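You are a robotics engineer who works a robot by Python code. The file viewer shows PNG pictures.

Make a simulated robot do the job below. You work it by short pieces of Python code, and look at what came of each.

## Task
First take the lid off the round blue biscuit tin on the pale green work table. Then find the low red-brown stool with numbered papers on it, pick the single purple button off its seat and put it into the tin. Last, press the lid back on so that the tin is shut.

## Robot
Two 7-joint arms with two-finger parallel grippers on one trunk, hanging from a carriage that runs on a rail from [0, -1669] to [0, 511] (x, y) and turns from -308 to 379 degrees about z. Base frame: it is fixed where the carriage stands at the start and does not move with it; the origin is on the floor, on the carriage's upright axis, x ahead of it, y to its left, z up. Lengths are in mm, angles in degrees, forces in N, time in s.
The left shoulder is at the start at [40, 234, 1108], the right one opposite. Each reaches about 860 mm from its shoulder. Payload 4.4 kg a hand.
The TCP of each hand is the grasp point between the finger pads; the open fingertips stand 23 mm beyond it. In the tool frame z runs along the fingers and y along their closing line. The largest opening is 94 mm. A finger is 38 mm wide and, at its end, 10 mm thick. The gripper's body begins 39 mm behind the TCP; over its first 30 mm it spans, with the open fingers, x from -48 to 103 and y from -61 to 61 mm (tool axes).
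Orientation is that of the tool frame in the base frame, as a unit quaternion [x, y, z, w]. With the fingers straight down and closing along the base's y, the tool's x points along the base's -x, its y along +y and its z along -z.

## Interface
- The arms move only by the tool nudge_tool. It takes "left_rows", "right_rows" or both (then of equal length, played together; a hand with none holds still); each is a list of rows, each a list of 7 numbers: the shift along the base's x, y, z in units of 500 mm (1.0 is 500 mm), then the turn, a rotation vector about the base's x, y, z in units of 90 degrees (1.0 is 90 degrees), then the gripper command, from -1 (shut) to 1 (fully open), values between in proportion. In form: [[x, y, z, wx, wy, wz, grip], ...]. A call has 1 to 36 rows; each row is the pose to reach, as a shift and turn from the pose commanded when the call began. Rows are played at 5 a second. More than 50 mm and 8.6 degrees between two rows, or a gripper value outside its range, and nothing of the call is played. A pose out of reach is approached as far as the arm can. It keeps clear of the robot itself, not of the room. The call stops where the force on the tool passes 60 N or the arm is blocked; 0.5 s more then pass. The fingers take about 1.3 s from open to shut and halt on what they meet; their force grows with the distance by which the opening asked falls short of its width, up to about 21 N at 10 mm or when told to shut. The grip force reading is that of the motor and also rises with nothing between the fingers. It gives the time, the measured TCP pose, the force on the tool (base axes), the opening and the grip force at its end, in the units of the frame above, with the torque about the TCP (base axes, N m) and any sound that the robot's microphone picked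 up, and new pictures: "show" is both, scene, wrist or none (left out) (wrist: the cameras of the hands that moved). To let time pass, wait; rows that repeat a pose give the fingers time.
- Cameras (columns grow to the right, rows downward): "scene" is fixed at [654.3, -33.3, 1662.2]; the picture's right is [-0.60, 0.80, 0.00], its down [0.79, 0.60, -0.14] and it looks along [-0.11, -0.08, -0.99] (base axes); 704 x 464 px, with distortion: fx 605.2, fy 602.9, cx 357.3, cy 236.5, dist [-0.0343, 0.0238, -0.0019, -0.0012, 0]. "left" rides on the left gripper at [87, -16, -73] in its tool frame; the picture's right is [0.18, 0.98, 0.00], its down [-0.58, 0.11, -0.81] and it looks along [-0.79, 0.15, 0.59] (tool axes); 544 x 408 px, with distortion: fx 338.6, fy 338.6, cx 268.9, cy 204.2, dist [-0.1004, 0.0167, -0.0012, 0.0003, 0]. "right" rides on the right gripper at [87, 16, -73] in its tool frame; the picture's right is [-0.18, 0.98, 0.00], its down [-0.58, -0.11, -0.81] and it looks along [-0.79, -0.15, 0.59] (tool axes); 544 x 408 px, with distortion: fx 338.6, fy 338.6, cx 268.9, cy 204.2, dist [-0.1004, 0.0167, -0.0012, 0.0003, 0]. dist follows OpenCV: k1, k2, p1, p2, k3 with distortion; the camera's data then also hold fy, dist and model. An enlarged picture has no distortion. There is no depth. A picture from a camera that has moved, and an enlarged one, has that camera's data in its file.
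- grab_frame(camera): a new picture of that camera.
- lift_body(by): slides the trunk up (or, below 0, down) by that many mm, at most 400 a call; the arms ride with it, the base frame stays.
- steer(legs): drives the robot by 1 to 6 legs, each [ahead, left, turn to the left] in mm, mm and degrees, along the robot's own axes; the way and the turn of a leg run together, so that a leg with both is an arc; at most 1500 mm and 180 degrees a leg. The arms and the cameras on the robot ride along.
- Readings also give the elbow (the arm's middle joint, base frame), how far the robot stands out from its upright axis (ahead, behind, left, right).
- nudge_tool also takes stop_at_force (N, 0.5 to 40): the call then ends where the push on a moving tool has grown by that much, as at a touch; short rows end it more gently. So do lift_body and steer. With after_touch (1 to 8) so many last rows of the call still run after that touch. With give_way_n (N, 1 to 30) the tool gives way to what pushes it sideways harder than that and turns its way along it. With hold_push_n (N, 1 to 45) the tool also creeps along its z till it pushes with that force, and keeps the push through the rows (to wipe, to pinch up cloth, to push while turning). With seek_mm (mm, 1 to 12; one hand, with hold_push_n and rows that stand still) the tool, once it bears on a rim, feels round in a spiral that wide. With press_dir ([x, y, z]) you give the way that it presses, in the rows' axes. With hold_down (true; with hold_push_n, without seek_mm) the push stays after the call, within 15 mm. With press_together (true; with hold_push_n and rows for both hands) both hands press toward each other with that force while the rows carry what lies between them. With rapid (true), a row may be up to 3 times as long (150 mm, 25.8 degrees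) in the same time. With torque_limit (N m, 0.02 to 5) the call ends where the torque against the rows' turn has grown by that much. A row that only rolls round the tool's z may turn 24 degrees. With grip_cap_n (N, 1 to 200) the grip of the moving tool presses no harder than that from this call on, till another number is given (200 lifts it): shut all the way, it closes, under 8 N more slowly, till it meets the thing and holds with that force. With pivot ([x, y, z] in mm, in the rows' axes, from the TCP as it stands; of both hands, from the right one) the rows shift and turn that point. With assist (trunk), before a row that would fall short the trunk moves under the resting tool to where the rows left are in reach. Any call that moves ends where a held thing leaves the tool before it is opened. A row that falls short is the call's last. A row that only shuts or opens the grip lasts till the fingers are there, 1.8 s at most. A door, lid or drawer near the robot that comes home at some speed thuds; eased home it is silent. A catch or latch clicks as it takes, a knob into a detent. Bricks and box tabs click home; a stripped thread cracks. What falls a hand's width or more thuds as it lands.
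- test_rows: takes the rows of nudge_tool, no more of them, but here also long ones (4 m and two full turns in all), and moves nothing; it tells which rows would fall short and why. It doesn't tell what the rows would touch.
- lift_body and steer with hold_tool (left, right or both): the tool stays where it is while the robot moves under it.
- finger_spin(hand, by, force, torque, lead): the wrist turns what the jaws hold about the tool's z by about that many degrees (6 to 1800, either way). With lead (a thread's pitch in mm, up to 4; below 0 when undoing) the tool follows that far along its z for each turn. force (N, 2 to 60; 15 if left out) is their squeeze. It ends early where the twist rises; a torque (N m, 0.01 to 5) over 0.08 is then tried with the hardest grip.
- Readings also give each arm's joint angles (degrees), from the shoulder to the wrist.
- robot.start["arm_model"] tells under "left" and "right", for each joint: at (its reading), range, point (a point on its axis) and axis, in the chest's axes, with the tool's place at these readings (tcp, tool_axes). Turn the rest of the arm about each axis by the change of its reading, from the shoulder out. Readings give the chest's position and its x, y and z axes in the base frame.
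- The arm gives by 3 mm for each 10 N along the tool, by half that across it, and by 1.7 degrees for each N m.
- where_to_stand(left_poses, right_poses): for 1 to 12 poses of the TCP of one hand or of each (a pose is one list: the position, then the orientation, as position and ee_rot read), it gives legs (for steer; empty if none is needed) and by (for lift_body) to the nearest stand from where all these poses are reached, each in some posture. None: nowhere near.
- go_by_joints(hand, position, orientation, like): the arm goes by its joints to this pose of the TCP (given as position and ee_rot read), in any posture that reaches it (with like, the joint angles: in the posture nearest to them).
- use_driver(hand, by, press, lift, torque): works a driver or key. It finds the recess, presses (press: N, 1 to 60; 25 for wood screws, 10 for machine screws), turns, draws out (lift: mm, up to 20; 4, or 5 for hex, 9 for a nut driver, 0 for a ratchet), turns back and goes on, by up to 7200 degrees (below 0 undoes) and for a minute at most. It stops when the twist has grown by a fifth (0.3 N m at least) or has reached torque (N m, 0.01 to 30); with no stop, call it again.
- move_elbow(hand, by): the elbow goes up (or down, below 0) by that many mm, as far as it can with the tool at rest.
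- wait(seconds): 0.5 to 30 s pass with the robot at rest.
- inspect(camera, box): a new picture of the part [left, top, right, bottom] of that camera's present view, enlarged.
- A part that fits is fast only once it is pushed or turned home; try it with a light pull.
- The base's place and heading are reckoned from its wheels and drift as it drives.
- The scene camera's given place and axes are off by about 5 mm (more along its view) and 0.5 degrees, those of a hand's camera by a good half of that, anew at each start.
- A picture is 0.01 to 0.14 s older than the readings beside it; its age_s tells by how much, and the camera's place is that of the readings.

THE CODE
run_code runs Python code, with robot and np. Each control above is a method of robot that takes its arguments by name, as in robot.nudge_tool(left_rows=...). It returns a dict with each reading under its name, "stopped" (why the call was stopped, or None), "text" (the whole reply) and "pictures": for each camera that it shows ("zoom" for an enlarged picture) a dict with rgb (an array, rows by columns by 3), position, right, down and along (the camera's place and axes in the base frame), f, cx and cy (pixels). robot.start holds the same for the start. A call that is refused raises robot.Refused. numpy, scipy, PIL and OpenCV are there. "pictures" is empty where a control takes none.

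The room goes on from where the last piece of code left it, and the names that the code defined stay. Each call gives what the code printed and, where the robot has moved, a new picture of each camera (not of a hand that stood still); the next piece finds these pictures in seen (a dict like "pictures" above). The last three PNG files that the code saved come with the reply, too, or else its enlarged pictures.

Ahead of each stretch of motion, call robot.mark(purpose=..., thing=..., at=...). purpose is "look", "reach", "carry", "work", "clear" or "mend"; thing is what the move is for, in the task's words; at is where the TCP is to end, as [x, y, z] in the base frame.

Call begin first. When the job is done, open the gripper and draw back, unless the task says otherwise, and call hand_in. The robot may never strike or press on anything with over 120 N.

Request:
begin()

```text
The code runs in /workdir/runs/start0.
time: 0.0
left_position: [551.2, 113.3, 1126.5]
left_ee_rot: [0.001, 1.0, 0.0, 0.0]
left_ft_force: [0.1, 0.5, -0.4]
left_torque: [0.0, -0.02, 0.04]
left_opening: 94.1
left_grasp_force: 0.0
left_joint angles: [94.6, 24.3, -66.9, 86.2, 92.9, -115.2, 63.4]
left_elbow: [391.5, 358.7, 1146.8]
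right_position: [443.9, -265.5, 1085.8]
right_ee_rot: [0.0, 1.0, 0.0, 0.001]
right_ft_force: [-0.3, -0.3, -0.2]
right_torque: [0.0, 0.0, -0.01]
right_opening: 94.2
right_grasp_force: 0.2
right_joint angles: [85.4, 52.7, -59.7, 115.5, -80.5, 115.2, -115.9]
right_elbow: [287.3, -516.6, 1102.2]
trunk travel left (down, up): [-325.0, 445.0]
robot x, y, heading: [0.6, -0.9, -0.1]
stands out: [602.0, 94.0, 443.0, 596.0]
chest position: [-0.9, 0.6, 1108.3]
chest axes: [[1.0, 0.0, 0.0], [0.0, 1.0, 0.0], [0.0, 0.0, 1.0]]
at 0 s; pictures: scene, right, left
```

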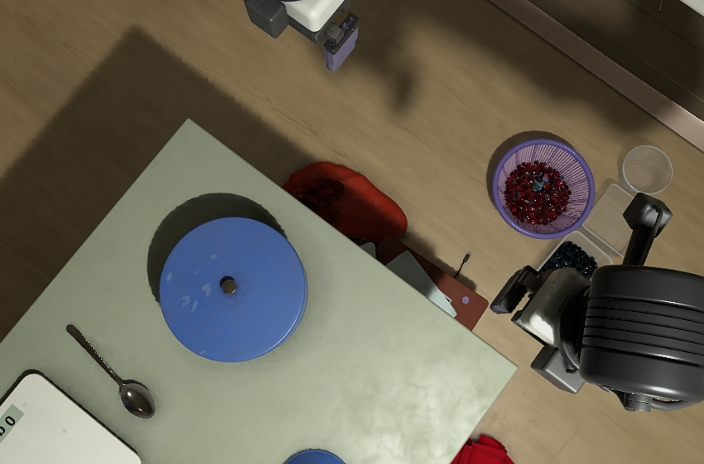

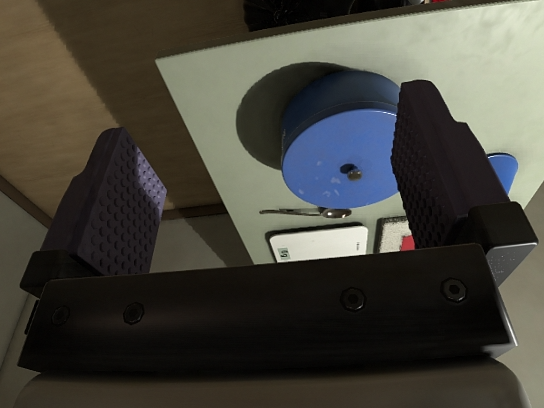

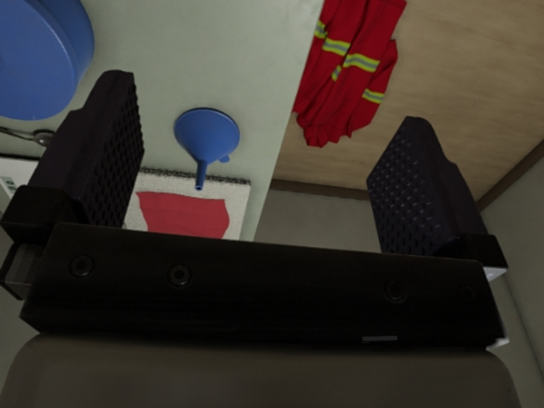

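```python
from PIL import Image
import cv2
print(robot.start.keys())
for k,v in robot.start.items():
    if k not in('pictures','text'): print(k,v)
for c,p in robot.start['pictures'].items():
    print(c,{k:v for k,v in p.items() if k!='rgb'})
z1=robot.inspect(camera='scene',box=[380,220,520,340])
z2=robot.inspect(camera='scene',box=[140,190,330,370])
z3=robot.inspect(camera='right',box=[260,50,420,230])
print({k:v for k,v in z1['pictures']['zoom'].items() if k!='rgb'})
```

```text
dict_keys(['stopped', 'text', 'time', 'left_position', 'left_ee_rot', 'left_ft_force', 'left_torque', 'left_opening', 'left_grasp_force', 'left_joint angles', 'left_elbow', 'right_position', 'right_ee_rot', 'right_ft_force', 'right_torque', 'right_opening', 'right_grasp_force', 'right_joint angles', 'right_elbow', 'trunk travel left (down, up)', 'robot x, y, heading', 'stands out', 'chest position', 'chest axes', 'pictures', 'arm_model'])
stopped None
time 0.0
left_position [551.2, 113.3, 1126.5]
left_ee_rot [0.001, 1.0, 0.0, 0.0]
left_ft_force [0.1, 0.5, -0.4]
left_torque [0.0, -0.02, 0.04]
left_opening 94.1
left_grasp_force 0.0
left_joint angles [94.6, 24.3, -66.9, 86.2, 92.9, -115.2, 63.4]
left_elbow [391.5, 358.7, 1146.8]
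right_position [443.9, -265.5, 1085.8]
right_ee_rot [0.0, 1.0, 0.0, 0.001]
right_ft_force [-0.3, -0.3, -0.2]
right_torque [0.0, 0.0, -0.01]
right_opening 94.2
right_grasp_force 0.2
right_joint angles [85.4, 52.7, -59.7, 115.5, -80.5, 115.2, -115.9]
right_elbow [287.3, -516.6, 1102.2]
trunk travel left (down, up) [-325.0, 445.0]
robot x, y, heading [0.6, -0.9, -0.1]
stands out [602.0, 94.0, 443.0, 596.0]
chest position [-0.9, 0.6, 1108.3]
chest axes [[1.0, 0.0, 0.0], [0.0, 1.0, 0.0], [0.0, 0.0, 1.0]]
arm_model {'left': {'at': [94.63, 24.3, -66.92, 86.21, 92.89, -115.17, 63.43], 'range': [[-66.0, 170.0], [-23.0, 147.0], [-147.0, 147.0], [2.0, 144.0], [-164.0, 164.0], [-115.0, 115.0], [-172.0, 172.0]], 'point': [[40.0, 161.4, 0.0], [40.0, 234.4, 0.0], [142.1, 280.6, 8.3], [391.0, 362.2, 40.7], [460.8, 292.5, 86.5], [550.4, 113.3, 180.6], [550.4, 113.3, 125.6]], 'axis': [[0.0, -1.0, 0.0], [-0.0807, 0.0, 0.9967], [-0.9085, -0.4115, -0.0736], [0.235, -0.3573, -0.9039], [-0.4049, 0.8095, -0.4253], [-0.8944, -0.4473, 0.0], [0.0, 0.0, 1.0]], 'slides': [False, False, False, False, False, False, False], 'tcp': [550.4, 113.3, 18.6], 'tool_axes': [[-1.0, 0.0, 0.0], [0.0, 1.0, 0.0], [0.0, 0.0, -1.0]]}, 'right': {'at': [85.45, 52.7, -59.72, 115.47, -80.52, 115.16, -115.85], 'range': [[-66.0, 170.0], [-23.0, 147.0], [-147.0, 147.0], [2.0, 144.0], [-164.0, 164.0], [-115.0, 115.0], [-172.0, 172.0]], 'point': [[40.0, -161.4, 0.0], [40.0, -234.3, 0.0], [107.9, -323.7, -5.4], [288.9, -515.9, -4.0], [356.8, -446.5, 45.0], [444.1, -266.2, 139.1], [444.2, -266.2, 84.1]], 'axis': [[0.0, -1.0, 0.0], [-0.0794, 0.0, -0.9968], [0.6041, -0.7955, -0.0481], [-0.3312, -0.3055, 0.8927], [0.3946, 0.8145, 0.4252], [-0.8999, 0.4361, -0.0002], [0.0001, -0.0001, -1.0]], 'slides': [False, False, False, False,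 False, False, False], 'tcp': [444.2, -266.2, -22.9], 'tool_axes': [[-1.0, 0.0, -0.0001], [0.0, 1.0, -0.0001], [0.0001, -0.0001, -1.0]]}}
scene {'position': array([ 654.3,  -33.3, 1662.2]), 'right': array([-0.6018,  0.7987,  0.    ]), 'down': array([ 0.791 ,  0.596 , -0.1383]), 'along': array([-0.1105, -0.0832, -0.9904]), 'f': 605.2, 'cx': 357.3, 'cy': 236.5, 'fy': 602.9, 'dist': array([-0.0343,  0.0238, -0.0019, -0.0012,  0.    ]), 'model': 'radial', 'age_s': 0.065}
right {'position': array([ 356.3, -251.1, 1157.5]), 'right': array([ 1.842e-01,  9.829e-01, -9.000e-04]), 'down': array([ 0.582 , -0.1084,  0.806 ]), 'along': array([ 0.7921, -0.149 , -0.592 ]), 'f': 338.6, 'cx': 268.9, 'cy': 204.2, 'fy': 338.6, 'dist': array([-0.1004,  0.0167, -0.0012,  0.0003,  0.    ]), 'model': 'radial', 'age_s': 0.039}
left {'position': array([ 463.8,   96.5, 1201.1]), 'right': array([-0.1833,  0.983 ,  0.0013]), 'down': array([0.5816, 0.1074, 0.8063]), 'along': array([ 0.7925,  0.1485, -0.5915]), 'f': 338.6, 'cx': 268.9, 'cy': 204.2, 'fy': 338.6, 'dist': array([-0.1004,  0.0167, -0.0012,  0.0003,  0.    ]), 'model': 'radial', 'age_s': 0.024}
{'position': array([ 654.3,  -33.3, 1662.2]), 'right': array([-0.6018,  0.7987,  0.    ]), 'down': array([ 0.791 ,  0.596 , -0.1383]), 'along': array([-0.1105, -0.0832, -0.9904]), 'f': 2303.8, 'cx': -2.4, 'cy': 63.0, 'age_s': 0.065}
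at 0 s; pictures: 002_zoom.png, 003_zoom.png, 004_zoom.png
```

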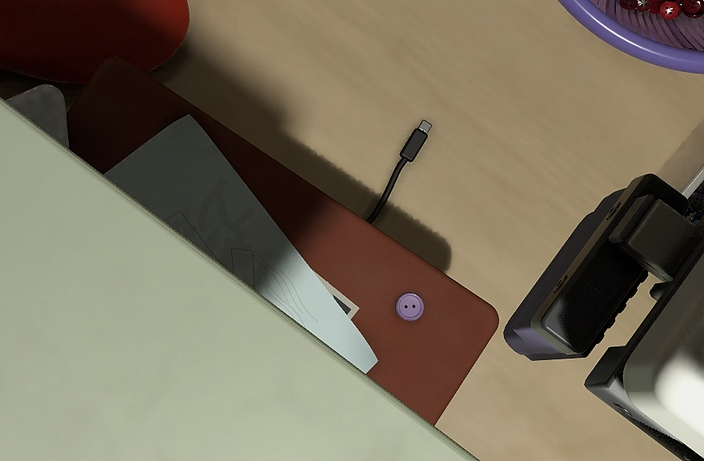

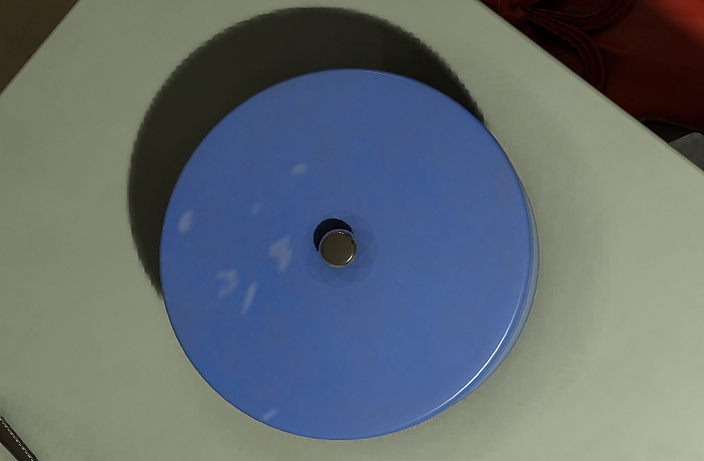

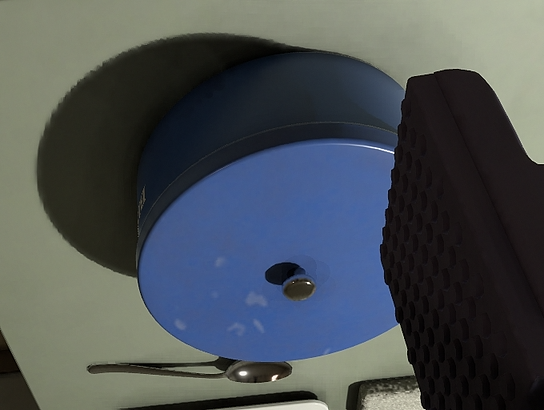

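```python
def ray(p,u,v):
    if 'dist' in p:
        K=np.array([[p['f'],0,p['cx']],[0,p.get('fy',p['f']),p['cy']],[0,0,1]])
        x,y=cv2.undistortPointsIter(np.array([[[u,v]]],float),K,np.array(p['dist']),None,None,(3,100,1e-9))[0,0]
    else:
        x=(u-p['cx'])/p['f'];y=(v-p['cy'])/p['f']
    d=np.array(p['along'])+x*np.array(p['right'])+y*np.array(p['down'])
    return np.array(p['position'],float),d/np.linalg.norm(d)
def atz(p,u,v,z):
    o,d=ray(p,u,v);return o+d*(z-o[2])/d[2]
def tri(*obs):
    A=np.zeros((3,3));b=np.zeros(3);R=[]
    for p,u,v in obs:
        o,d=ray(p,u,v);M=np.eye(3)-np.outer(d,d);A+=M;b+=M@o;R.append((o,M))
    X=np.linalg.solve(A,b)
    return X,[round(float(np.linalg.norm(M@(X-o))),1) for o,M in R]
def proj(p,X):
    X=np.atleast_2d(X)-p['position']
    x=X@p['right']/(X@p['along']);y=X@p['down']/(X@p['along'])
    if 'dist' in p:
        k1,k2,p1,p2,k3=p['dist'];r2=x*x+y*y;f=1+k1*r2+k2*r2*r2
        x,y=x*f+2*p1*x*y+p2*(r2+2*x*x),y*f+p1*(r2+2*y*y)+2*p2*x*y
    return np.c_[p['cx']+p['f']*x,p['cy']+p.get('fy',p['f'])*y]
np.set_printoptions(precision=1,suppress=True)
S0=robot.start['pictures']['scene'];R0=robot.start['pictures']['right'];L0=robot.start['pictures']['left']
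Z1=z1['pictures']['zoom'];Z2=z2['pictures']['zoom'];Z3=z3['pictures']['zoom']
print('knob',tri((Z2,338,247),(Z3,299,289)))
print('table corner',tri((S0,188,118.5),(R0,156,59)))
print('mark',tri((Z2,280,253),(Z3,256,299)),tri((Z2,185,220),(Z3,180,325)))
print('spoon end',tri((S0,68,326),(Z3,88,369)))
for z in (700,720,740,760):
    print(z,atz(S0,188,118.5,z),atz(S0,518,367,z),atz(S0,452,463,z),atz(L0,324,0,z),atz(L0,254,240,z))
for z in (200,300,400,500):
    print('button',z,atz(Z1,409,306,z),atz(Z1,503,312,z),atz(Z1,113,50,z), np.linalg.norm(atz(Z1,395,306,z)-atz(Z1,423,306,z)))
z4=robot.inspect(camera='right',box=[230,0,470,60])
z5=robot.inspect(camera='scene',box=[445,280,495,320])
z6=robot.inspect(camera='left',box=[0,0,160,160])
```

```text
knob (array([ 722.2, -198.4,  851.3]), [1.3, 1.3])
table corner (array([ 561.8, -439.8,  744.2]), [2.4, 2.4])
mark (array([ 744.5, -224. ,  836.9]), [1.1, 1.1]) (array([ 761.4, -276.2,  838. ]), [1.6, 1.6])
spoon end (array([ 922.7, -376.3,  751.2]), [2.3, 2.3])
700 [ 557.6 -456.6  700. ] [561.  211.8 700. ] [741.1 214.4 700. ] [645.4 209.6 700. ] [1317.4  211.9  700. ]
720 [ 559.6 -447.8  720. ] [563.  206.7 720. ] [739.3 209.3 720. ] [638.2 205.1 720. ] [1283.3  207.3  720. ]
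740 [ 561.6 -439.   740. ] [564.9 201.6 740. ] [737.5 204.1 740. ] [630.9 200.5 740. ] [1249.2  202.7  740. ]
760 [ 563.6 -430.2  760. ] [566.8 196.5 760. ] [735.7 199.  760. ] [623.7 196.  760. ] [1215.2  198.1  760. ]
button 200 [458.6 144.6 200. ] [425.9 194.2 200. ] [ 439.9 -102.1  200. ] 17.683888895515338
button 300 [471.9 132.5 300. ] [441.5 178.7 300. ] [454.6 -97.4 300. ] 16.474486016598945
button 400 [485.3 120.3 400. ] [457.2 163.1 400. ] [469.2 -92.7 400. ] 15.26508313768259
button 500 [498.7 108.1 500. ] [472.8 147.5 500. ] [483.9 -88.  500. ] 14.055680258766207
at 0 s; pictures: 005_zoom.png, 006_zoom.png, 007_zoom.png
```

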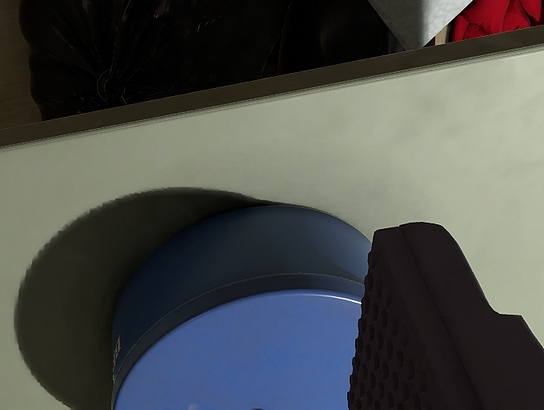

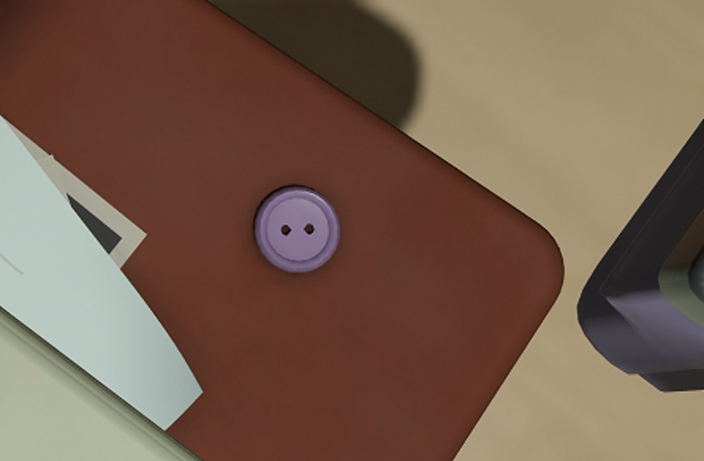

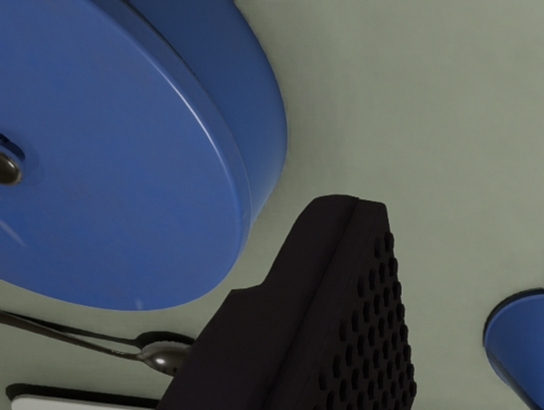

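```python
k1=robot.inspect(camera='scene',box=[200,265,260,305])['pictures']['zoom']
k2=robot.inspect(camera='right',box=[325,150,385,195])['pictures']['zoom']
k3=robot.inspect(camera='left',box=[0,40,60,85])['pictures']['zoom']
for k in (k1,k2,k3): print({a:v for a,v in k.items() if a!='rgb'},k['rgb'].shape)
```

```text
{'position': array([ 654.3,  -33.3, 1662.2]), 'right': array([-0.6,  0.8,  0. ]), 'down': array([ 0.8,  0.6, -0.1]), 'along': array([-0.1, -0.1, -1. ]), 'f': 6911.4, 'cx': 1808.1, 'cy': -327.6, 'age_s': 0.065} (461, 704, 3)
{'position': array([ 356.3, -251.1, 1157.5]), 'right': array([ 0.2,  1. , -0. ]), 'down': array([ 0.6, -0.1,  0.8]), 'along': array([ 0.8, -0.1, -0.6]), 'f': 2996.5, 'cx': -498.1, 'cy': 488.4, 'age_s': 0.039} (410, 544, 3)
{'position': array([ 463.8,   96.5, 1201.1]), 'right': array([-0.2,  1. ,  0. ]), 'down': array([0.6, 0.1, 0.8]), 'along': array([ 0.8,  0.1, -0.6]), 'f': 2487.2, 'cx': 2160.5, 'cy': 1322.5, 'age_s': 0.024} (410, 544, 3)
at 0 s; pictures: 008_zoom.png, 009_zoom.png, 010_zoom.png
```

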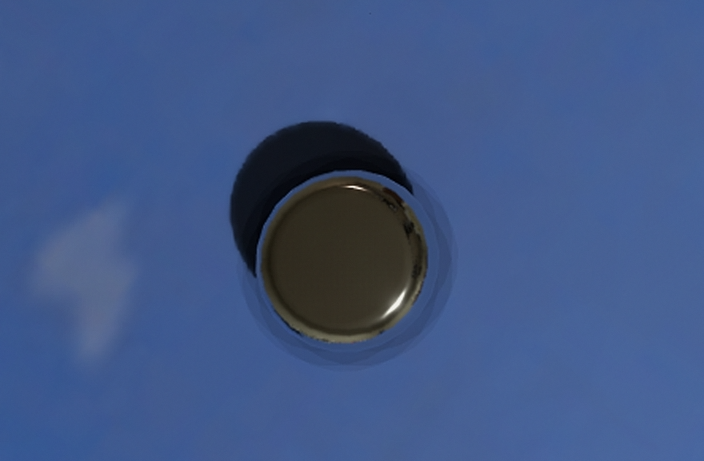

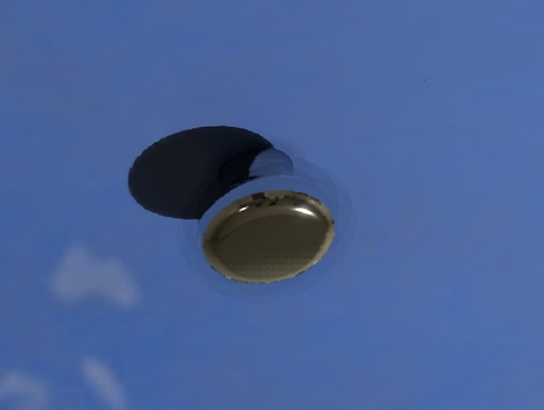

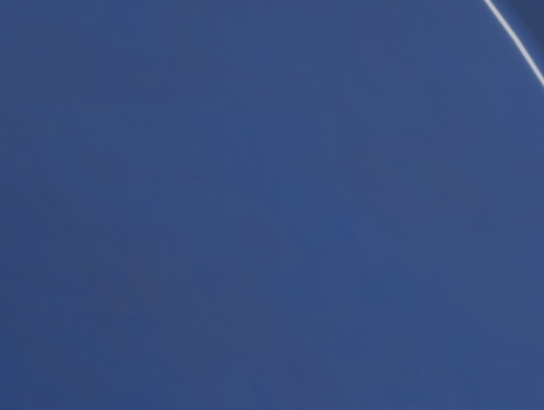

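```python
np.set_printoptions(precision=2,suppress=True)
print('knob top',tri((k1,341,262),(k2,269,243)))
from scipy.optimize import least_squares
def fitc(P):
    P=np.array(P)[:,:2]
    r=least_squares(lambda c:np.linalg.norm(P-c[:2],axis=1)-c[2],[*P.mean(0),50])
    return r.x,np.abs(r.fun).max()
e2=[(350,69),(160,268),(335,439),(531,245),(215,125),(215,389),(470,116),(470,382)]
e3=[(138,272),(200,178),(330,139),(165,330),(265,360),(350,345)]
for z in (830,834,838,842):
    print(z,fitc([atz(Z2,u,v,z) for u,v in e2]),fitc([atz(Z3,u,v,z) for u,v in e3]), atz(k2,256,168,z))
for z in (740,745,750,755):
    print('base',z,fitc([atz(Z3,u,v,z) for u,v in [(142,160),(180,102),(240,63),(310,51),(370,66),(400,85)]]))
from scipy.spatial.transform import Rotation as Rot
def rowsto(cur,wps,step=45,astep=8):
    """cur=(pos,quat); wps list of (pos,quat,grip)"""
    rows=[]
    for p,q,g in wps:
        dr=(Rot.from_quat(q)*Rot.from_quat(cur[1]).inv()).as_rotvec(degrees=True)/90
        rows.append([*((np.array(p)-cur[0])/500),*dr,g])
    return [[float(x) for x in r] for r in rows]
QD=[0,1,0,0]
st=robot.start
r=robot.test_rows(right_rows=rowsto((np.array(st['right_position']),st['right_ee_rot']),[([722,-198,950],QD,0),([722,-198,862],QD,0)]))
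print(r['text'])
print(robot.where_to_stand(left_poses=[[470,130,310,0,1,0,0],[470,130,420,0,1,0,0]])['text'])
```

```text
knob top (array([ 723.3 , -198.  ,  851.65]), [1.5, 1.5])
830 (array([ 722.92, -197.63,   99.7 ]), np.float64(1.2783172991297107)) (array([ 727.22, -199.82,  101.32]), np.float64(0.9117797449613221)) [ 731.02 -198.02  830.  ]
834 (array([ 722.59, -196.84,   99.22]), np.float64(1.2721730189231977)) (array([ 722.69, -200.45,  100.08]), np.float64(0.9006435020298795)) [ 726.44 -198.67  834.  ]
838 (array([ 722.26, -196.05,   98.74]), np.float64(1.2660287416512546)) (array([ 718.16, -201.07,   98.84]), np.float64(0.8895072635324652)) [ 721.87 -199.32  838.  ]
842 (array([ 721.93, -195.26,   98.26]), np.float64(1.2598844610456723)) (array([ 713.63, -201.7 ,   97.61]), np.float64(0.8783710231268032)) [ 717.29 -199.97  842.  ]
base 740 (array([ 729.54, -198.15,   99.24]), np.float64(0.9140150515326724))
base 745 (array([ 725.07, -198.78,   98.05]), np.float64(0.9030687616119906))
base 750 (array([ 720.6 , -199.42,   96.86]), np.float64(0.892122474165987))
base 755 (array([ 716.13, -200.05,   95.67]), np.float64(0.8811761857128602))
every row is in reach
legs: []
by: -300.0
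at 0 s; pictures: scene
```

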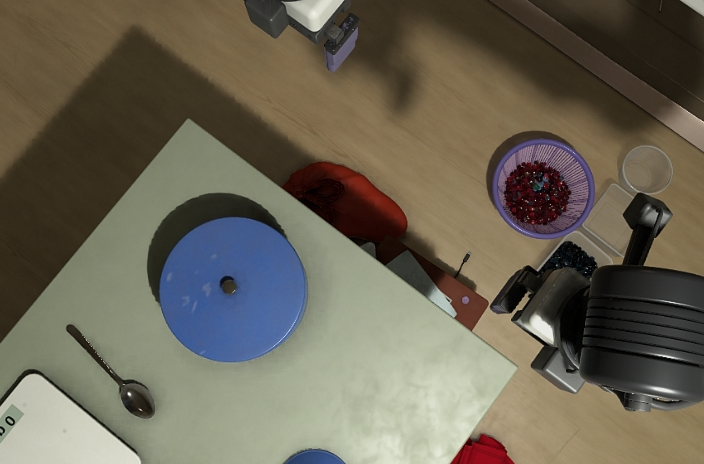

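```python
from scipy.spatial.transform import Slerp
from scipy.interpolate import PchipInterpolator
state={'left':(np.array(st['left_position']),np.array(st['left_ee_rot'])),'right':(np.array(st['right_position']),np.array(st['right_ee_rot']))}
grip={'left':1.0,'right':1.0}
def G(mm): return float(np.clip(mm/94*2-1,-1,1))
def upd(r):
    for h in('left','right'):
        if h+'_position' in r: state[h]=(np.array(r[h+'_position']),np.array(r[h+'_ee_rot']))
    return r
def brief(r,hands=('left','right')):
    print('t',r['time'],'stopped',r['stopped'])
    for h in hands:
        print(h,*[(k,r.get(h+'_'+k)) for k in('position','ee_rot','ft_force','torque','opening','grasp_force','elbow','joint angles')])
    print('chest',r.get('chest position'),'travel',r.get('trunk travel left (down, up)'))
    for l in r['text'].split('\n'):
        if not any(l.startswith(x) for x in('left_','right_','time','chest','trunk travel','stands out','robot x')): print('  |',l)
def path(h,pts,q=None,g=None,step=38,n=None,ease=True):
    p0,q0=state[h]
    P=np.array([p0]+[np.array(p,float) for p in pts])
    s=np.r_[0,np.cumsum(np.linalg.norm(np.diff(P,axis=0),axis=1))]
    if q is None:q=q0
    rv=(Rot.from_quat(q)*Rot.from_quat(q0).inv()).as_rotvec(degrees=True)
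    g0=grip[h]; g=g0 if g is None else g
    if n is None: n=int(max(1,np.ceil(max(s[-1]/step,np.linalg.norm(rv)/6.5)*(1.2 if ease else 1))))
    t=np.arange(1,n+1)/n
    if ease and n>3:
        v=np.minimum(1,np.minimum(np.arange(1,n+1),np.arange(n,0,-1))/2.5);t=np.cumsum(v)/v.sum()
    f=PchipInterpolator(s,P) if s[-1]>1e-6 else (lambda x:p0)
    return [[*map(float,(f(u*s[-1])-p0)/500),*map(float,rv*u/90),float(g0+(g-g0)*u)] for u in t]
def play(left=None,right=None,**kw):
    a={}
    if left is not None:a['left_rows']=left;grip['left']=left[-1][6]
    if right is not None:a['right_rows']=right;grip['right']=right[-1][6]
    r=upd(robot.nudge_tool(**a,**kw));brief(r,[h for h,x in(('left',left),('right',right)) if x is not None]);return r
robot.mark(purpose='reach',thing='lid of the blue biscuit tin',at=[722.5,-198,862])
r=play(right=path('right',[[660,-212,965],[722.5,-198,900]],QD,G(46)))
k4=robot.inspect(camera='right',box=[200,40,360,160])['pictures']['zoom']
```

```text
t 3.0 stopped None
right ('position', [723.7, -199.2, 899.5]) ('ee_rot', [-0.002, 1.0, 0.0, 0.0]) ('ft_force', [0.1, -0.5, -0.5]) ('torque', [0.0, 0.0, 0.0]) ('opening', 50.4) ('grasp_force', 0.0) ('elbow', [409.9, -289.7, 1081.7]) ('joint angles', [85.2, 13.5, -86.5, 35.4, -94.7, 87.5, -158.3])
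chest [-0.8, 0.8, 1108.2] travel [-325.0, 445.0]
  | right joints allow a turn about the tool's z of: [330.0, -10.0]
at 3 s; pictures: scene, right, 015_zoom.png
```

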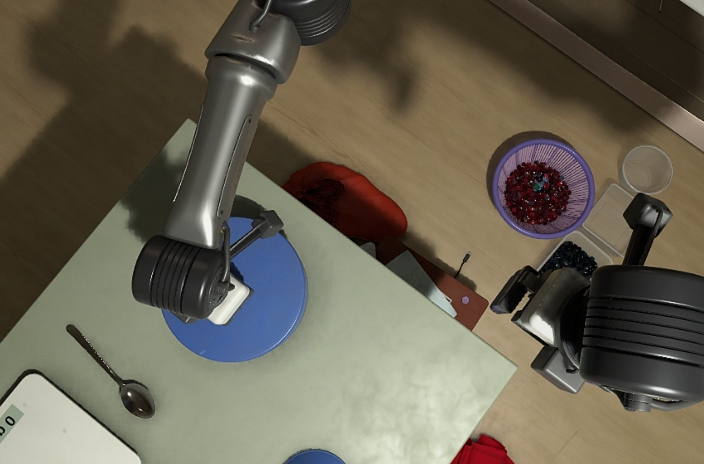

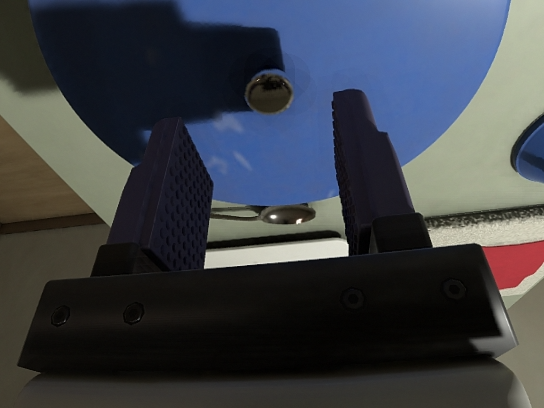

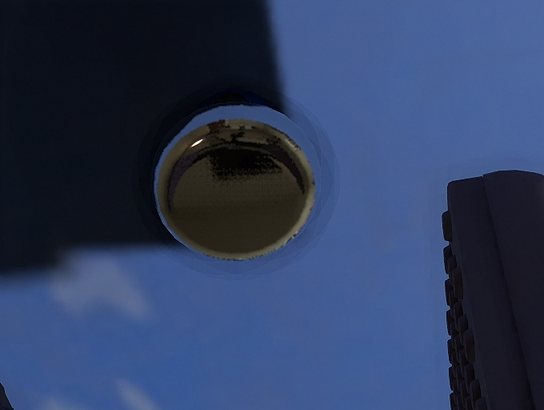

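```python
R1=seen['right']
print(k4['position'],k4['f'])
print(tri((k1,341,262),(k2,269,243),(k4,236,196)))
print(tri((k2,269,243),(k4,236,196)), tri((k1,341,262),(k4,236,196)))
for z in (848,851,854): print(z,atz(k4,236,196,z),np.linalg.norm(atz(k4,153,190,z-3)-atz(k4,317,180,z-3)))
print('marks',tri((Z2,280,253),(Z3,256,299),(k4,98,288)))
e=[(28,0),(42,60),(80,120),(125,158),(230,201),(290,204),(330,198),(410,160),(460,112),(495,55),(509,0)]
for z in (830,834,838): print(z,fitc([atz(R1,u,v,z) for u,v in e]))
# fingertips
print(atz(R1,182,118,876.5),atz(R1,333,92,876.5))
```

```text
[ 636.5 -184.1  972.4] 1110.8
(array([ 722.98, -198.64,  851.53]), [2.0, 1.1, 1.3])
(array([ 720.46, -199.62,  854.5 ]), [0.2, 0.2]) (array([ 723.17, -198.5 ,  849.89]), [1.5, 1.5])
848 [ 724.91 -200.28  848.  ] 21.93368720291754
851 [ 722.77 -199.89  851.  ] 21.41719535355525
854 [ 720.64 -199.5   854.  ] 20.900703504193004
marks (array([ 744.33, -224.49,  837.62]), [1.7, 0.6, 1.1])
830 (array([ 724.25, -201.05,  105.39]), np.float64(1.1525916695903788))
834 (array([ 721.78, -200.57,  102.43]), np.float64(1.120215498985516))
838 (array([ 719.32, -200.1 ,   99.47]), np.float64(1.08783932806287))
[ 708.01 -229.11  876.5 ] [ 706.81 -175.46  876.5 ]
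at 3 s; pictures: none, as the robot has not moved
```

```python
rr=robot.inspect(camera='right',box=[130,50,400,200]);k5=rr['pictures']['zoom'];print(rr['text'])
im=Image.fromarray(np.clip((k5['rgb']/255.)**0.55*255,0,255).astype(np.uint8)).resize((k5['rgb'].shape[1]*2,k5['rgb'].shape[0]*2),Image.LANCZOS);im.save('a.png')
```

```text
1.94 times; it has an f, cx and cy of its own
at 3 s; pictures: a.png
```

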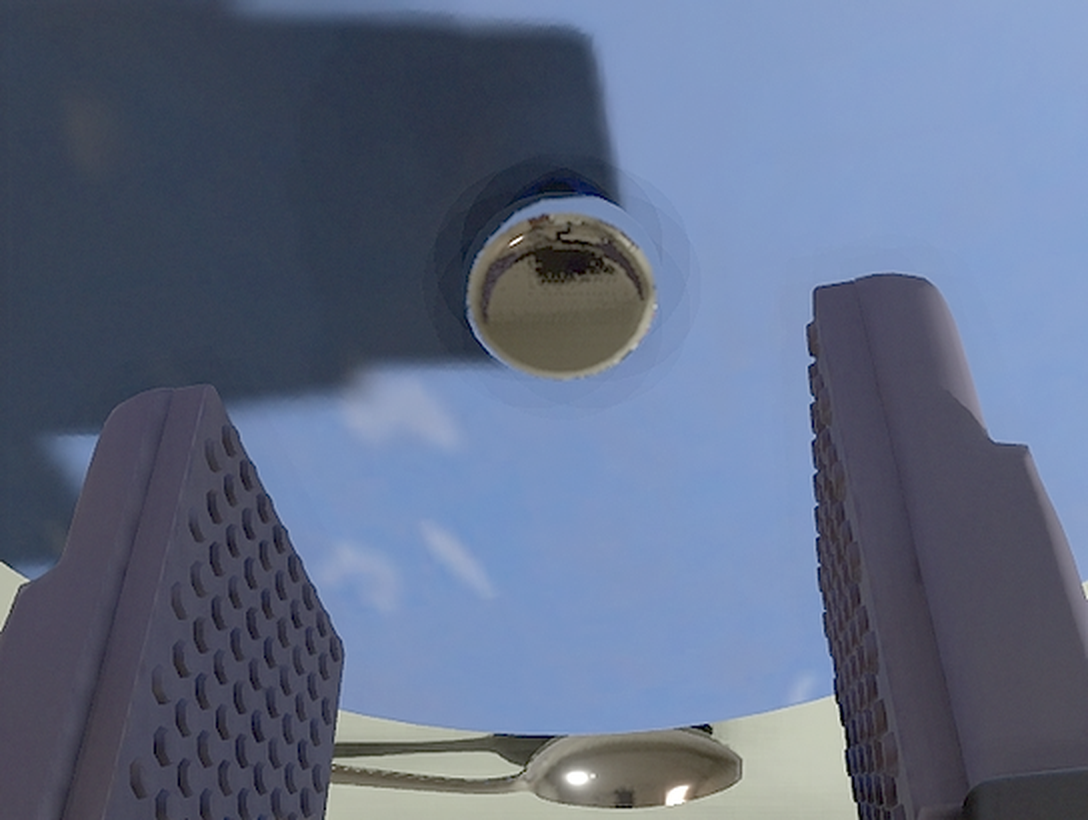

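```python
a=atz(k5,212/2,386/2,876.5);b=atz(k5,814/2,288/2,876.5);c=atz(k5,343/2,648/2,876.5)
print(a,b,(a+b)/2,c,atz(k5,562/2,305/2,853))
print(rr.keys(), rr.get('right_opening'))
```

```text
[ 707.56 -229.52  876.5 ] [ 706.98 -175.35  876.5 ] [ 707.27 -202.43  876.5 ] [ 745.43 -229.41  876.5 ] [ 721.52 -199.7   853.  ]
dict_keys(['stopped', 'text', '1.94 times; it has an f, cx and cy of its own', 'pictures']) None
at 3 s; pictures: none, as the robot has not moved
```

```python
r=play(right=path('right',[[720.5,-196.7,863]],QD,G(40),n=4),stop_at_force=5)
if not r['stopped']:
    r=play(right=[[0,0,0,0,0,0,-1]])
```

```text
t 4.9 stopped None
right ('position', [719.2, -196.1, 861.8]) ('ee_rot', [0.0, 1.0, -0.001, 0.0]) ('ft_force', [0.2, -0.9, 0.2]) ('torque', [-0.02, 0.0, 0.0]) ('opening', 40.5) ('grasp_force', 0.0) ('elbow', [408.5, -290.5, 1057.5]) ('joint angles', [82.2, 13.2, -87.0, 35.5, -95.4, 84.6, -157.7])
chest [-1.0, 0.6, 1108.2] travel [-325.0, 445.0]
  | right joints allow a turn about the tool's z of: [330.0, -10.0]
t 5.8 stopped None
right ('position', [719.3, -196.4, 861.7]) ('ee_rot', [0.0, 1.0, -0.001, 0.0]) ('ft_force', [0.3, -1.5, -0.9]) ('torque', [0.0, 0.01, 0.0]) ('opening', 20.1) ('grasp_force', 20.6) ('elbow', [408.5, -290.5, 1057.5]) ('joint angles', [82.2, 13.2, -87.0, 35.4, -95.4, 84.5, -157.7])
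chest [-0.9, 0.6, 1108.2] travel [-325.0, 445.0]
  | right joints allow a turn about the tool's z of: [330.0, -10.0]
at 6 s; pictures: scene, right
```

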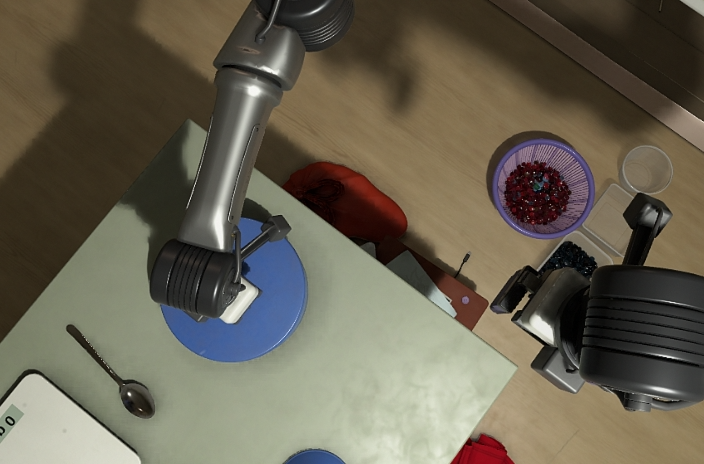

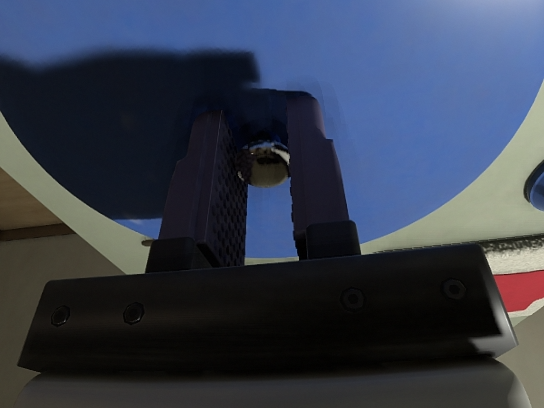

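```python
grasp_pose=state['right'];Rg=seen['right'];Sg=seen['scene']
Lg=robot.inspect(camera='left',box=[0,0,160,160])['pictures']['zoom']
robot.mark(purpose='work',thing='lid of the blue biscuit tin',at=[719.3,-196.4,884])
r=play(right=[[0,0,z/500,0,0,0,-1] for z in (3,7,12,17,22)])
Lh=robot.inspect(camera='left',box=[0,0,160,160])['pictures']['zoom']
Image.fromarray(np.hstack([Lg['rgb'],Lh['rgb']])).save('a.png')
```

```text
t 7.3 stopped None
right ('position', [718.6, -195.0, 885.2]) ('ee_rot', [0.0, 1.0, -0.001, 0.0]) ('ft_force', [0.3, 0.8, -2.2]) ('torque', [-0.01, 0.01, -0.03]) ('opening', 20.1) ('grasp_force', 20.8) ('elbow', [408.9, -293.4, 1073.3]) ('joint angles', [84.0, 13.8, -86.8, 36.7, -94.9, 86.4, -157.0])
chest [-1.0, 0.6, 1108.2] travel [-325.0, 445.0]
  | right joints allow a turn about the tool's z of: [330.0, -10.0]
  | heard: pop
at 7 s; pictures: scene, right, a.png
```

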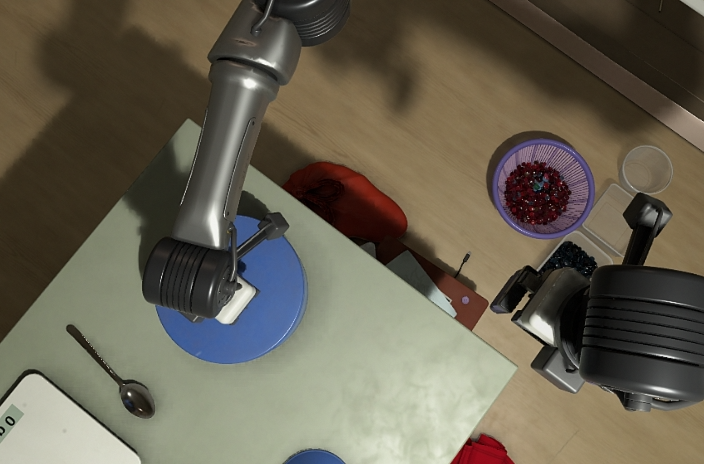

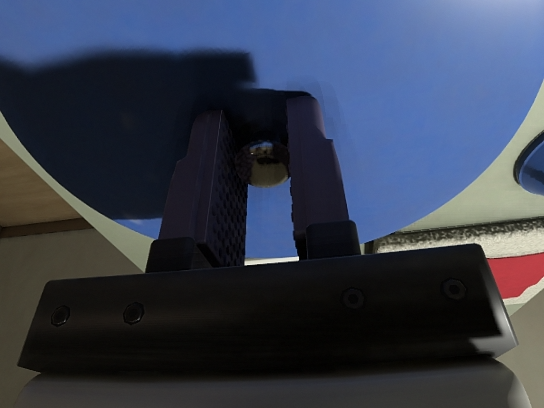

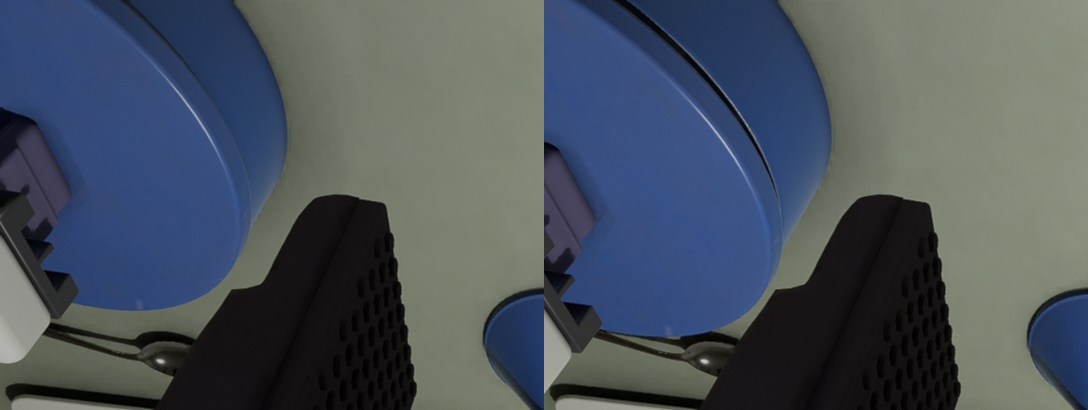

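```python
rows=path('right',[[712,-200,915],[600,-290,940],[400,-400,940]],QD,-1,step=32)
print(robot.test_rows(right_rows=rows)['text'])
robot.mark(purpose='carry',thing='lid of the blue biscuit tin',at=[400,-400,940])
r=play(right=rows)
T1=robot.inspect(camera='scene',box=[140,190,330,370])['pictures']['zoom']
```

```text
every row is in reach
t 10.9 stopped None
right ('position', [400.9, -400.3, 941.0]) ('ee_rot', [0.0, 1.0, -0.001, 0.0]) ('ft_force', [0.3, -0.3, -2.0]) ('torque', [0.02, 0.0, 0.0]) ('opening', 20.1) ('grasp_force', 21.3) ('elbow', [137.6, -597.0, 1100.8]) ('joint angles', [83.1, 79.4, -83.5, 122.0, -91.2, 90.4, -137.4])
chest [0.1, -0.2, 1110.0] travel [-325.0, 445.0]
  | right joints allow a turn about the tool's z of: [310.0, -30.0]
at 11 s; pictures: scene, right, 027_zoom.png
```

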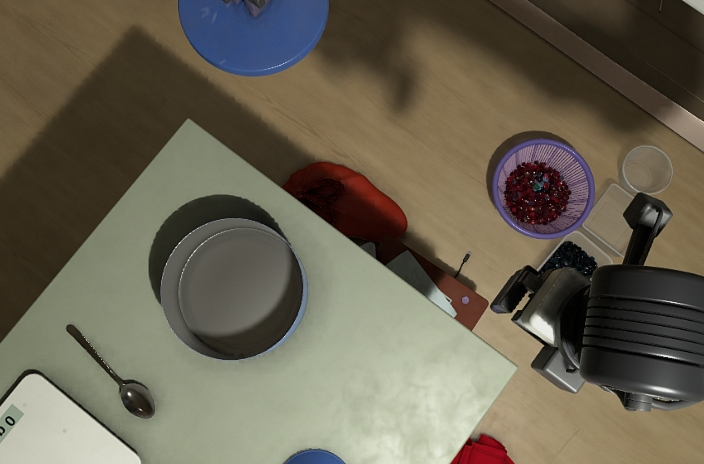

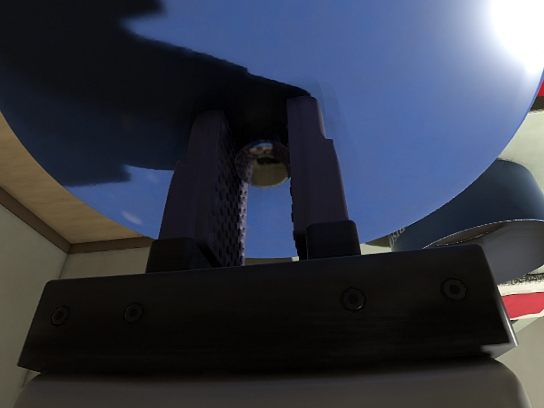

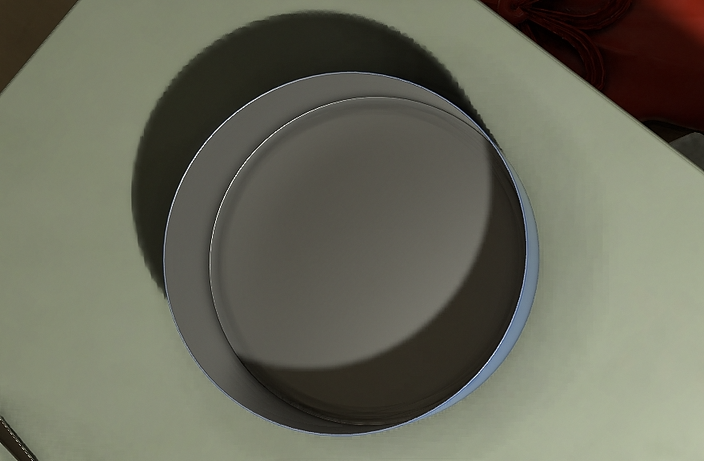

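```python
rows=path('left',[[440,120,980],[350,125,760]],QD,G(40),step=40)
print(robot.test_rows(left_rows=rows)['text'])
robot.mark(purpose='reach',thing='purple button on the stool',at=[350,125,510])
r=play(left=rows)
```

```text
every row is in reach
t 14.5 stopped None
left ('position', [348.0, 126.5, 760.0]) ('ee_rot', [0.0, 1.0, 0.002, 0.001]) ('ft_force', [-0.5, -0.1, 0.7]) ('torque', [0.02, -0.03, -0.04]) ('opening', 39.8) ('grasp_force', 0.0) ('elbow', [324.5, 443.5, 987.7]) ('joint angles', [67.9, 38.8, -100.8, 125.9, 61.1, -81.2, 91.1])
chest [0.3, -0.1, 1110.0] travel [-325.0, 445.0]
  | left joints allow a turn about the tool's z of: [280.0, -100.0]
at 15 s; pictures: scene, left
```

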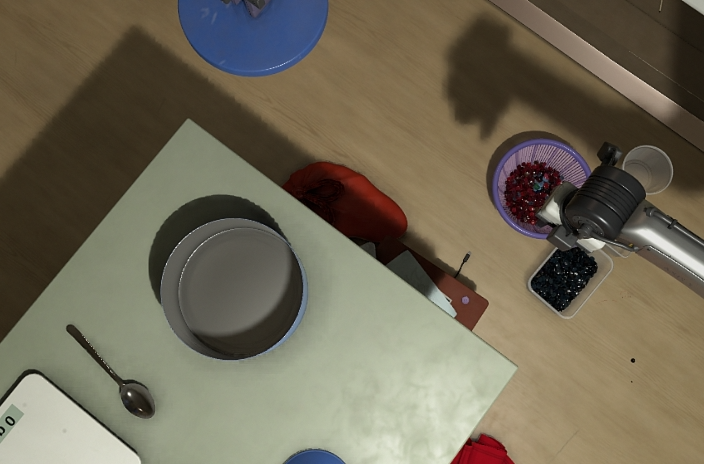

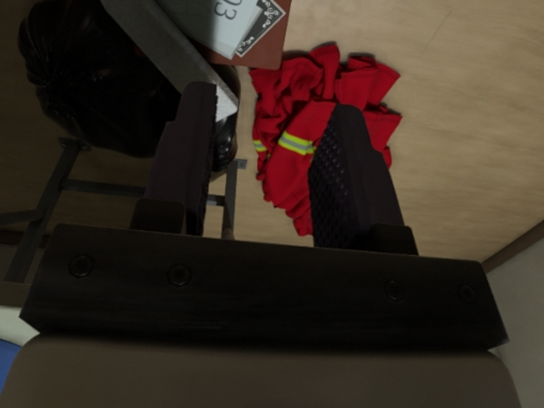

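```python
L1=seen['left']
r=upd(robot.lift_body(by=-230));brief(r)
L2=robot.grab_frame(camera='left')['pictures']['left']
```

```text
t 18.1 stopped None
left ('position', [348.1, 125.9, 529.7]) ('ee_rot', [0.0, 1.0, 0.002, 0.002]) ('ft_force', [-0.5, -0.4, -0.4]) ('torque', [-0.02, -0.03, 0.02]) ('opening', 39.8) ('grasp_force', 0.1) ('elbow', [326.4, 444.5, 759.0]) ('joint angles', [68.5, 38.7, -101.4, 126.1, 61.3, -80.9, 91.5])
right ('position', [401.1, -400.3, 711.9]) ('ee_rot', [0.0, 1.0, -0.001, 0.0]) ('ft_force', [-0.6, 0.0, -2.1]) ('torque', [0.0, 0.0, -0.02]) ('opening', 20.1) ('grasp_force', 20.2) ('elbow', [141.5, -596.6, 877.0]) ('joint angles', [84.8, 79.3, -85.2, 121.9, -91.0, 90.3, -137.4])
chest [-0.8, 0.1, 879.6] travel [-95.0, 675.0]
at 18 s; pictures: scene, right, left
```

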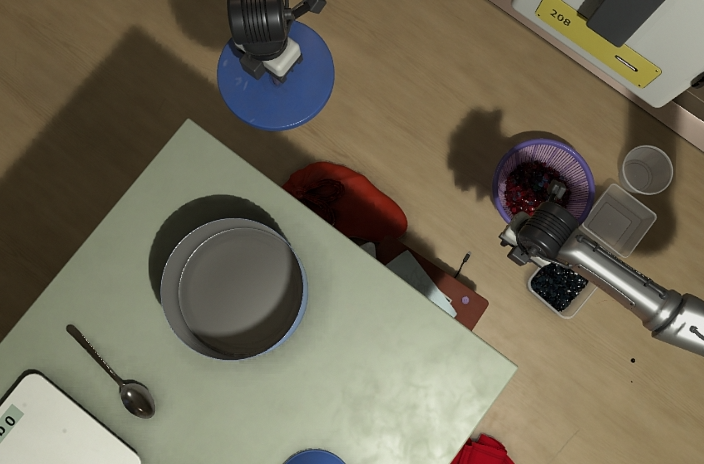

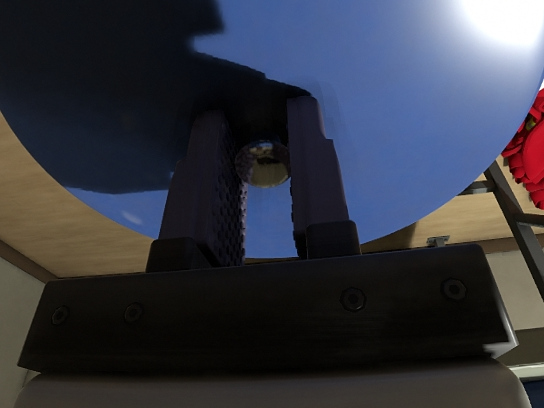

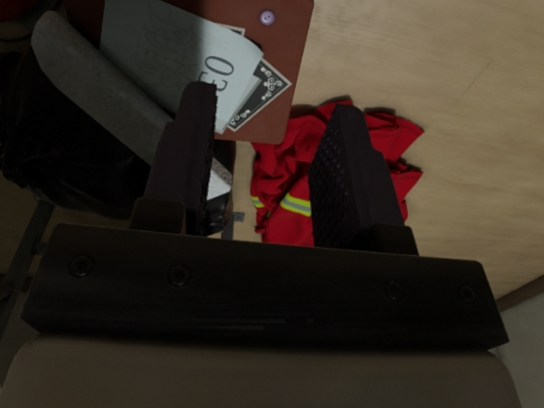

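```python
B2=robot.inspect(camera='left',box=[210,0,330,90])['pictures']['zoom']
F2=robot.inspect(camera='left',box=[150,60,400,250])['pictures']['zoom']
Z5=z5['pictures']['zoom']
print(tri((Z5,297,230),(L2,267.5,18)))
print('stool far corner',tri((L1,280,68),(L2,282,143)))
print('paper corner',tri((L1,286,13),(L2,292,84)),tri((L1,241,57),(L2,234,131)))
Image.fromarray(B2['rgb']).resize((1088,820),Image.LANCZOS).save('a.png')
Image.fromarray(np.clip((F2['rgb']/255.)**0.5*255,0,255).astype(np.uint8)).resize((F2['rgb'].shape[1]*2,F2['rgb'].shape[0]*2),Image.LANCZOS).save('b.png')
print(B2['rgb'].shape,F2['rgb'].shape)
```

```text
(array([454.17, 146.87, 167.89]), [2.1, 2.1])
stool far corner (array([648.93, 207.34, 183.56]), [1.5, 1.5])
paper corner (array([532.38, 195.09, 185.21]), [0.3, 0.3]) (array([640.18, 123.69, 180.29]), [0.6, 0.6])
(410, 544, 3) (410, 544, 3)
at 18 s; pictures: a.png, b.png
```

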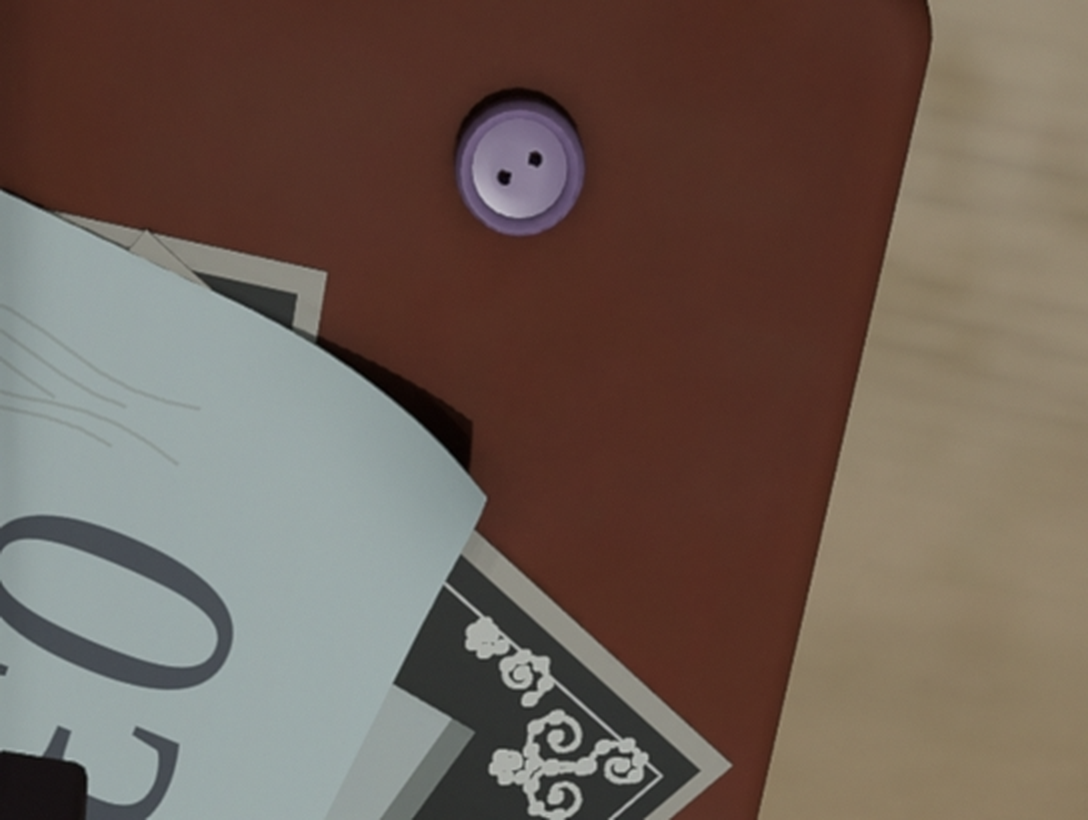

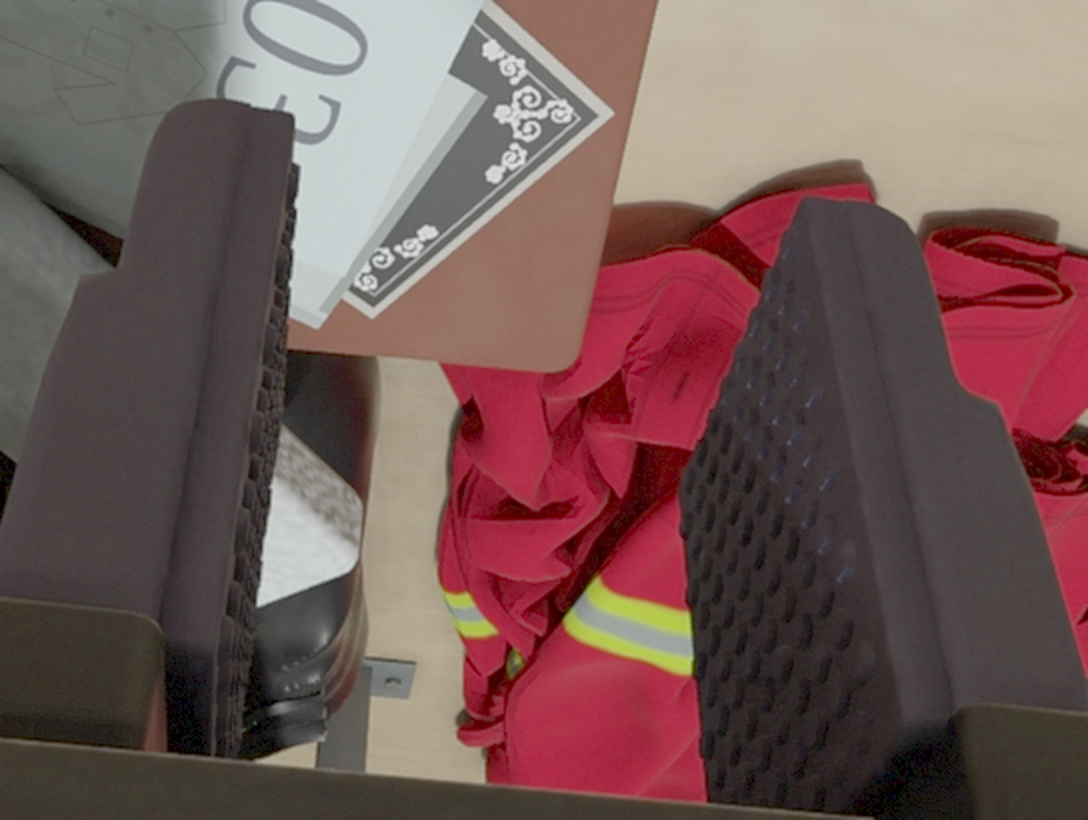

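```python
zt=state['left'][0][2]-23
a=atz(F2,294/2,115/2,zt);b=atz(F2,803/2,198/2,zt);c=atz(F2,680/2,492/2,zt)
print(a,b,c,'mid',(a+b)/2,(b+c)/2,state['left'])
for z in (178,182,186): print(z,atz(B2,520/2,168/2,z),'paper corner',atz(B2,327/2,272/2,z-3),np.linalg.norm(atz(B2,456/2,168/2,z)-atz(B2,585/2,168/2,z)))
print('curled',tri((B2,487/2,497/2),(Z5,202,392)),'flat',tri((B2,327/2,272/2),(Z5,146,235)))
print(robot.test_rows(left_rows=rowsto(state['left'],[([452,148,260],QD,0),([452,148,198],QD,0)]))['text'])
```

```text
[328.46 104.25 506.7 ] [328.61 146.51 506.7 ] [366.15 146.59 506.7 ] mid [328.54 125.38 506.7 ] [347.38 146.55 506.7 ] (array([348.1, 125.9, 529.7]), array([0., 1., 0., 0.]))
178 [448.79 143.5  178.  ] paper corner [469.69 118.45 175.  ] 18.33551633855808
182 [447.02 143.18 182.  ] paper corner [467.74 118.36 179.  ] 18.16387565202816
186 [445.25 142.85 186.  ] paper corner [465.79 118.27 183.  ] 17.992234965498252
curled (array([496.12, 149.06, 181.52]), [2.1, 2.1]) flat (array([474.26, 121.2 , 166.57]), [2.6, 2.6])
every row is in reach
at 18 s; pictures: scene
```

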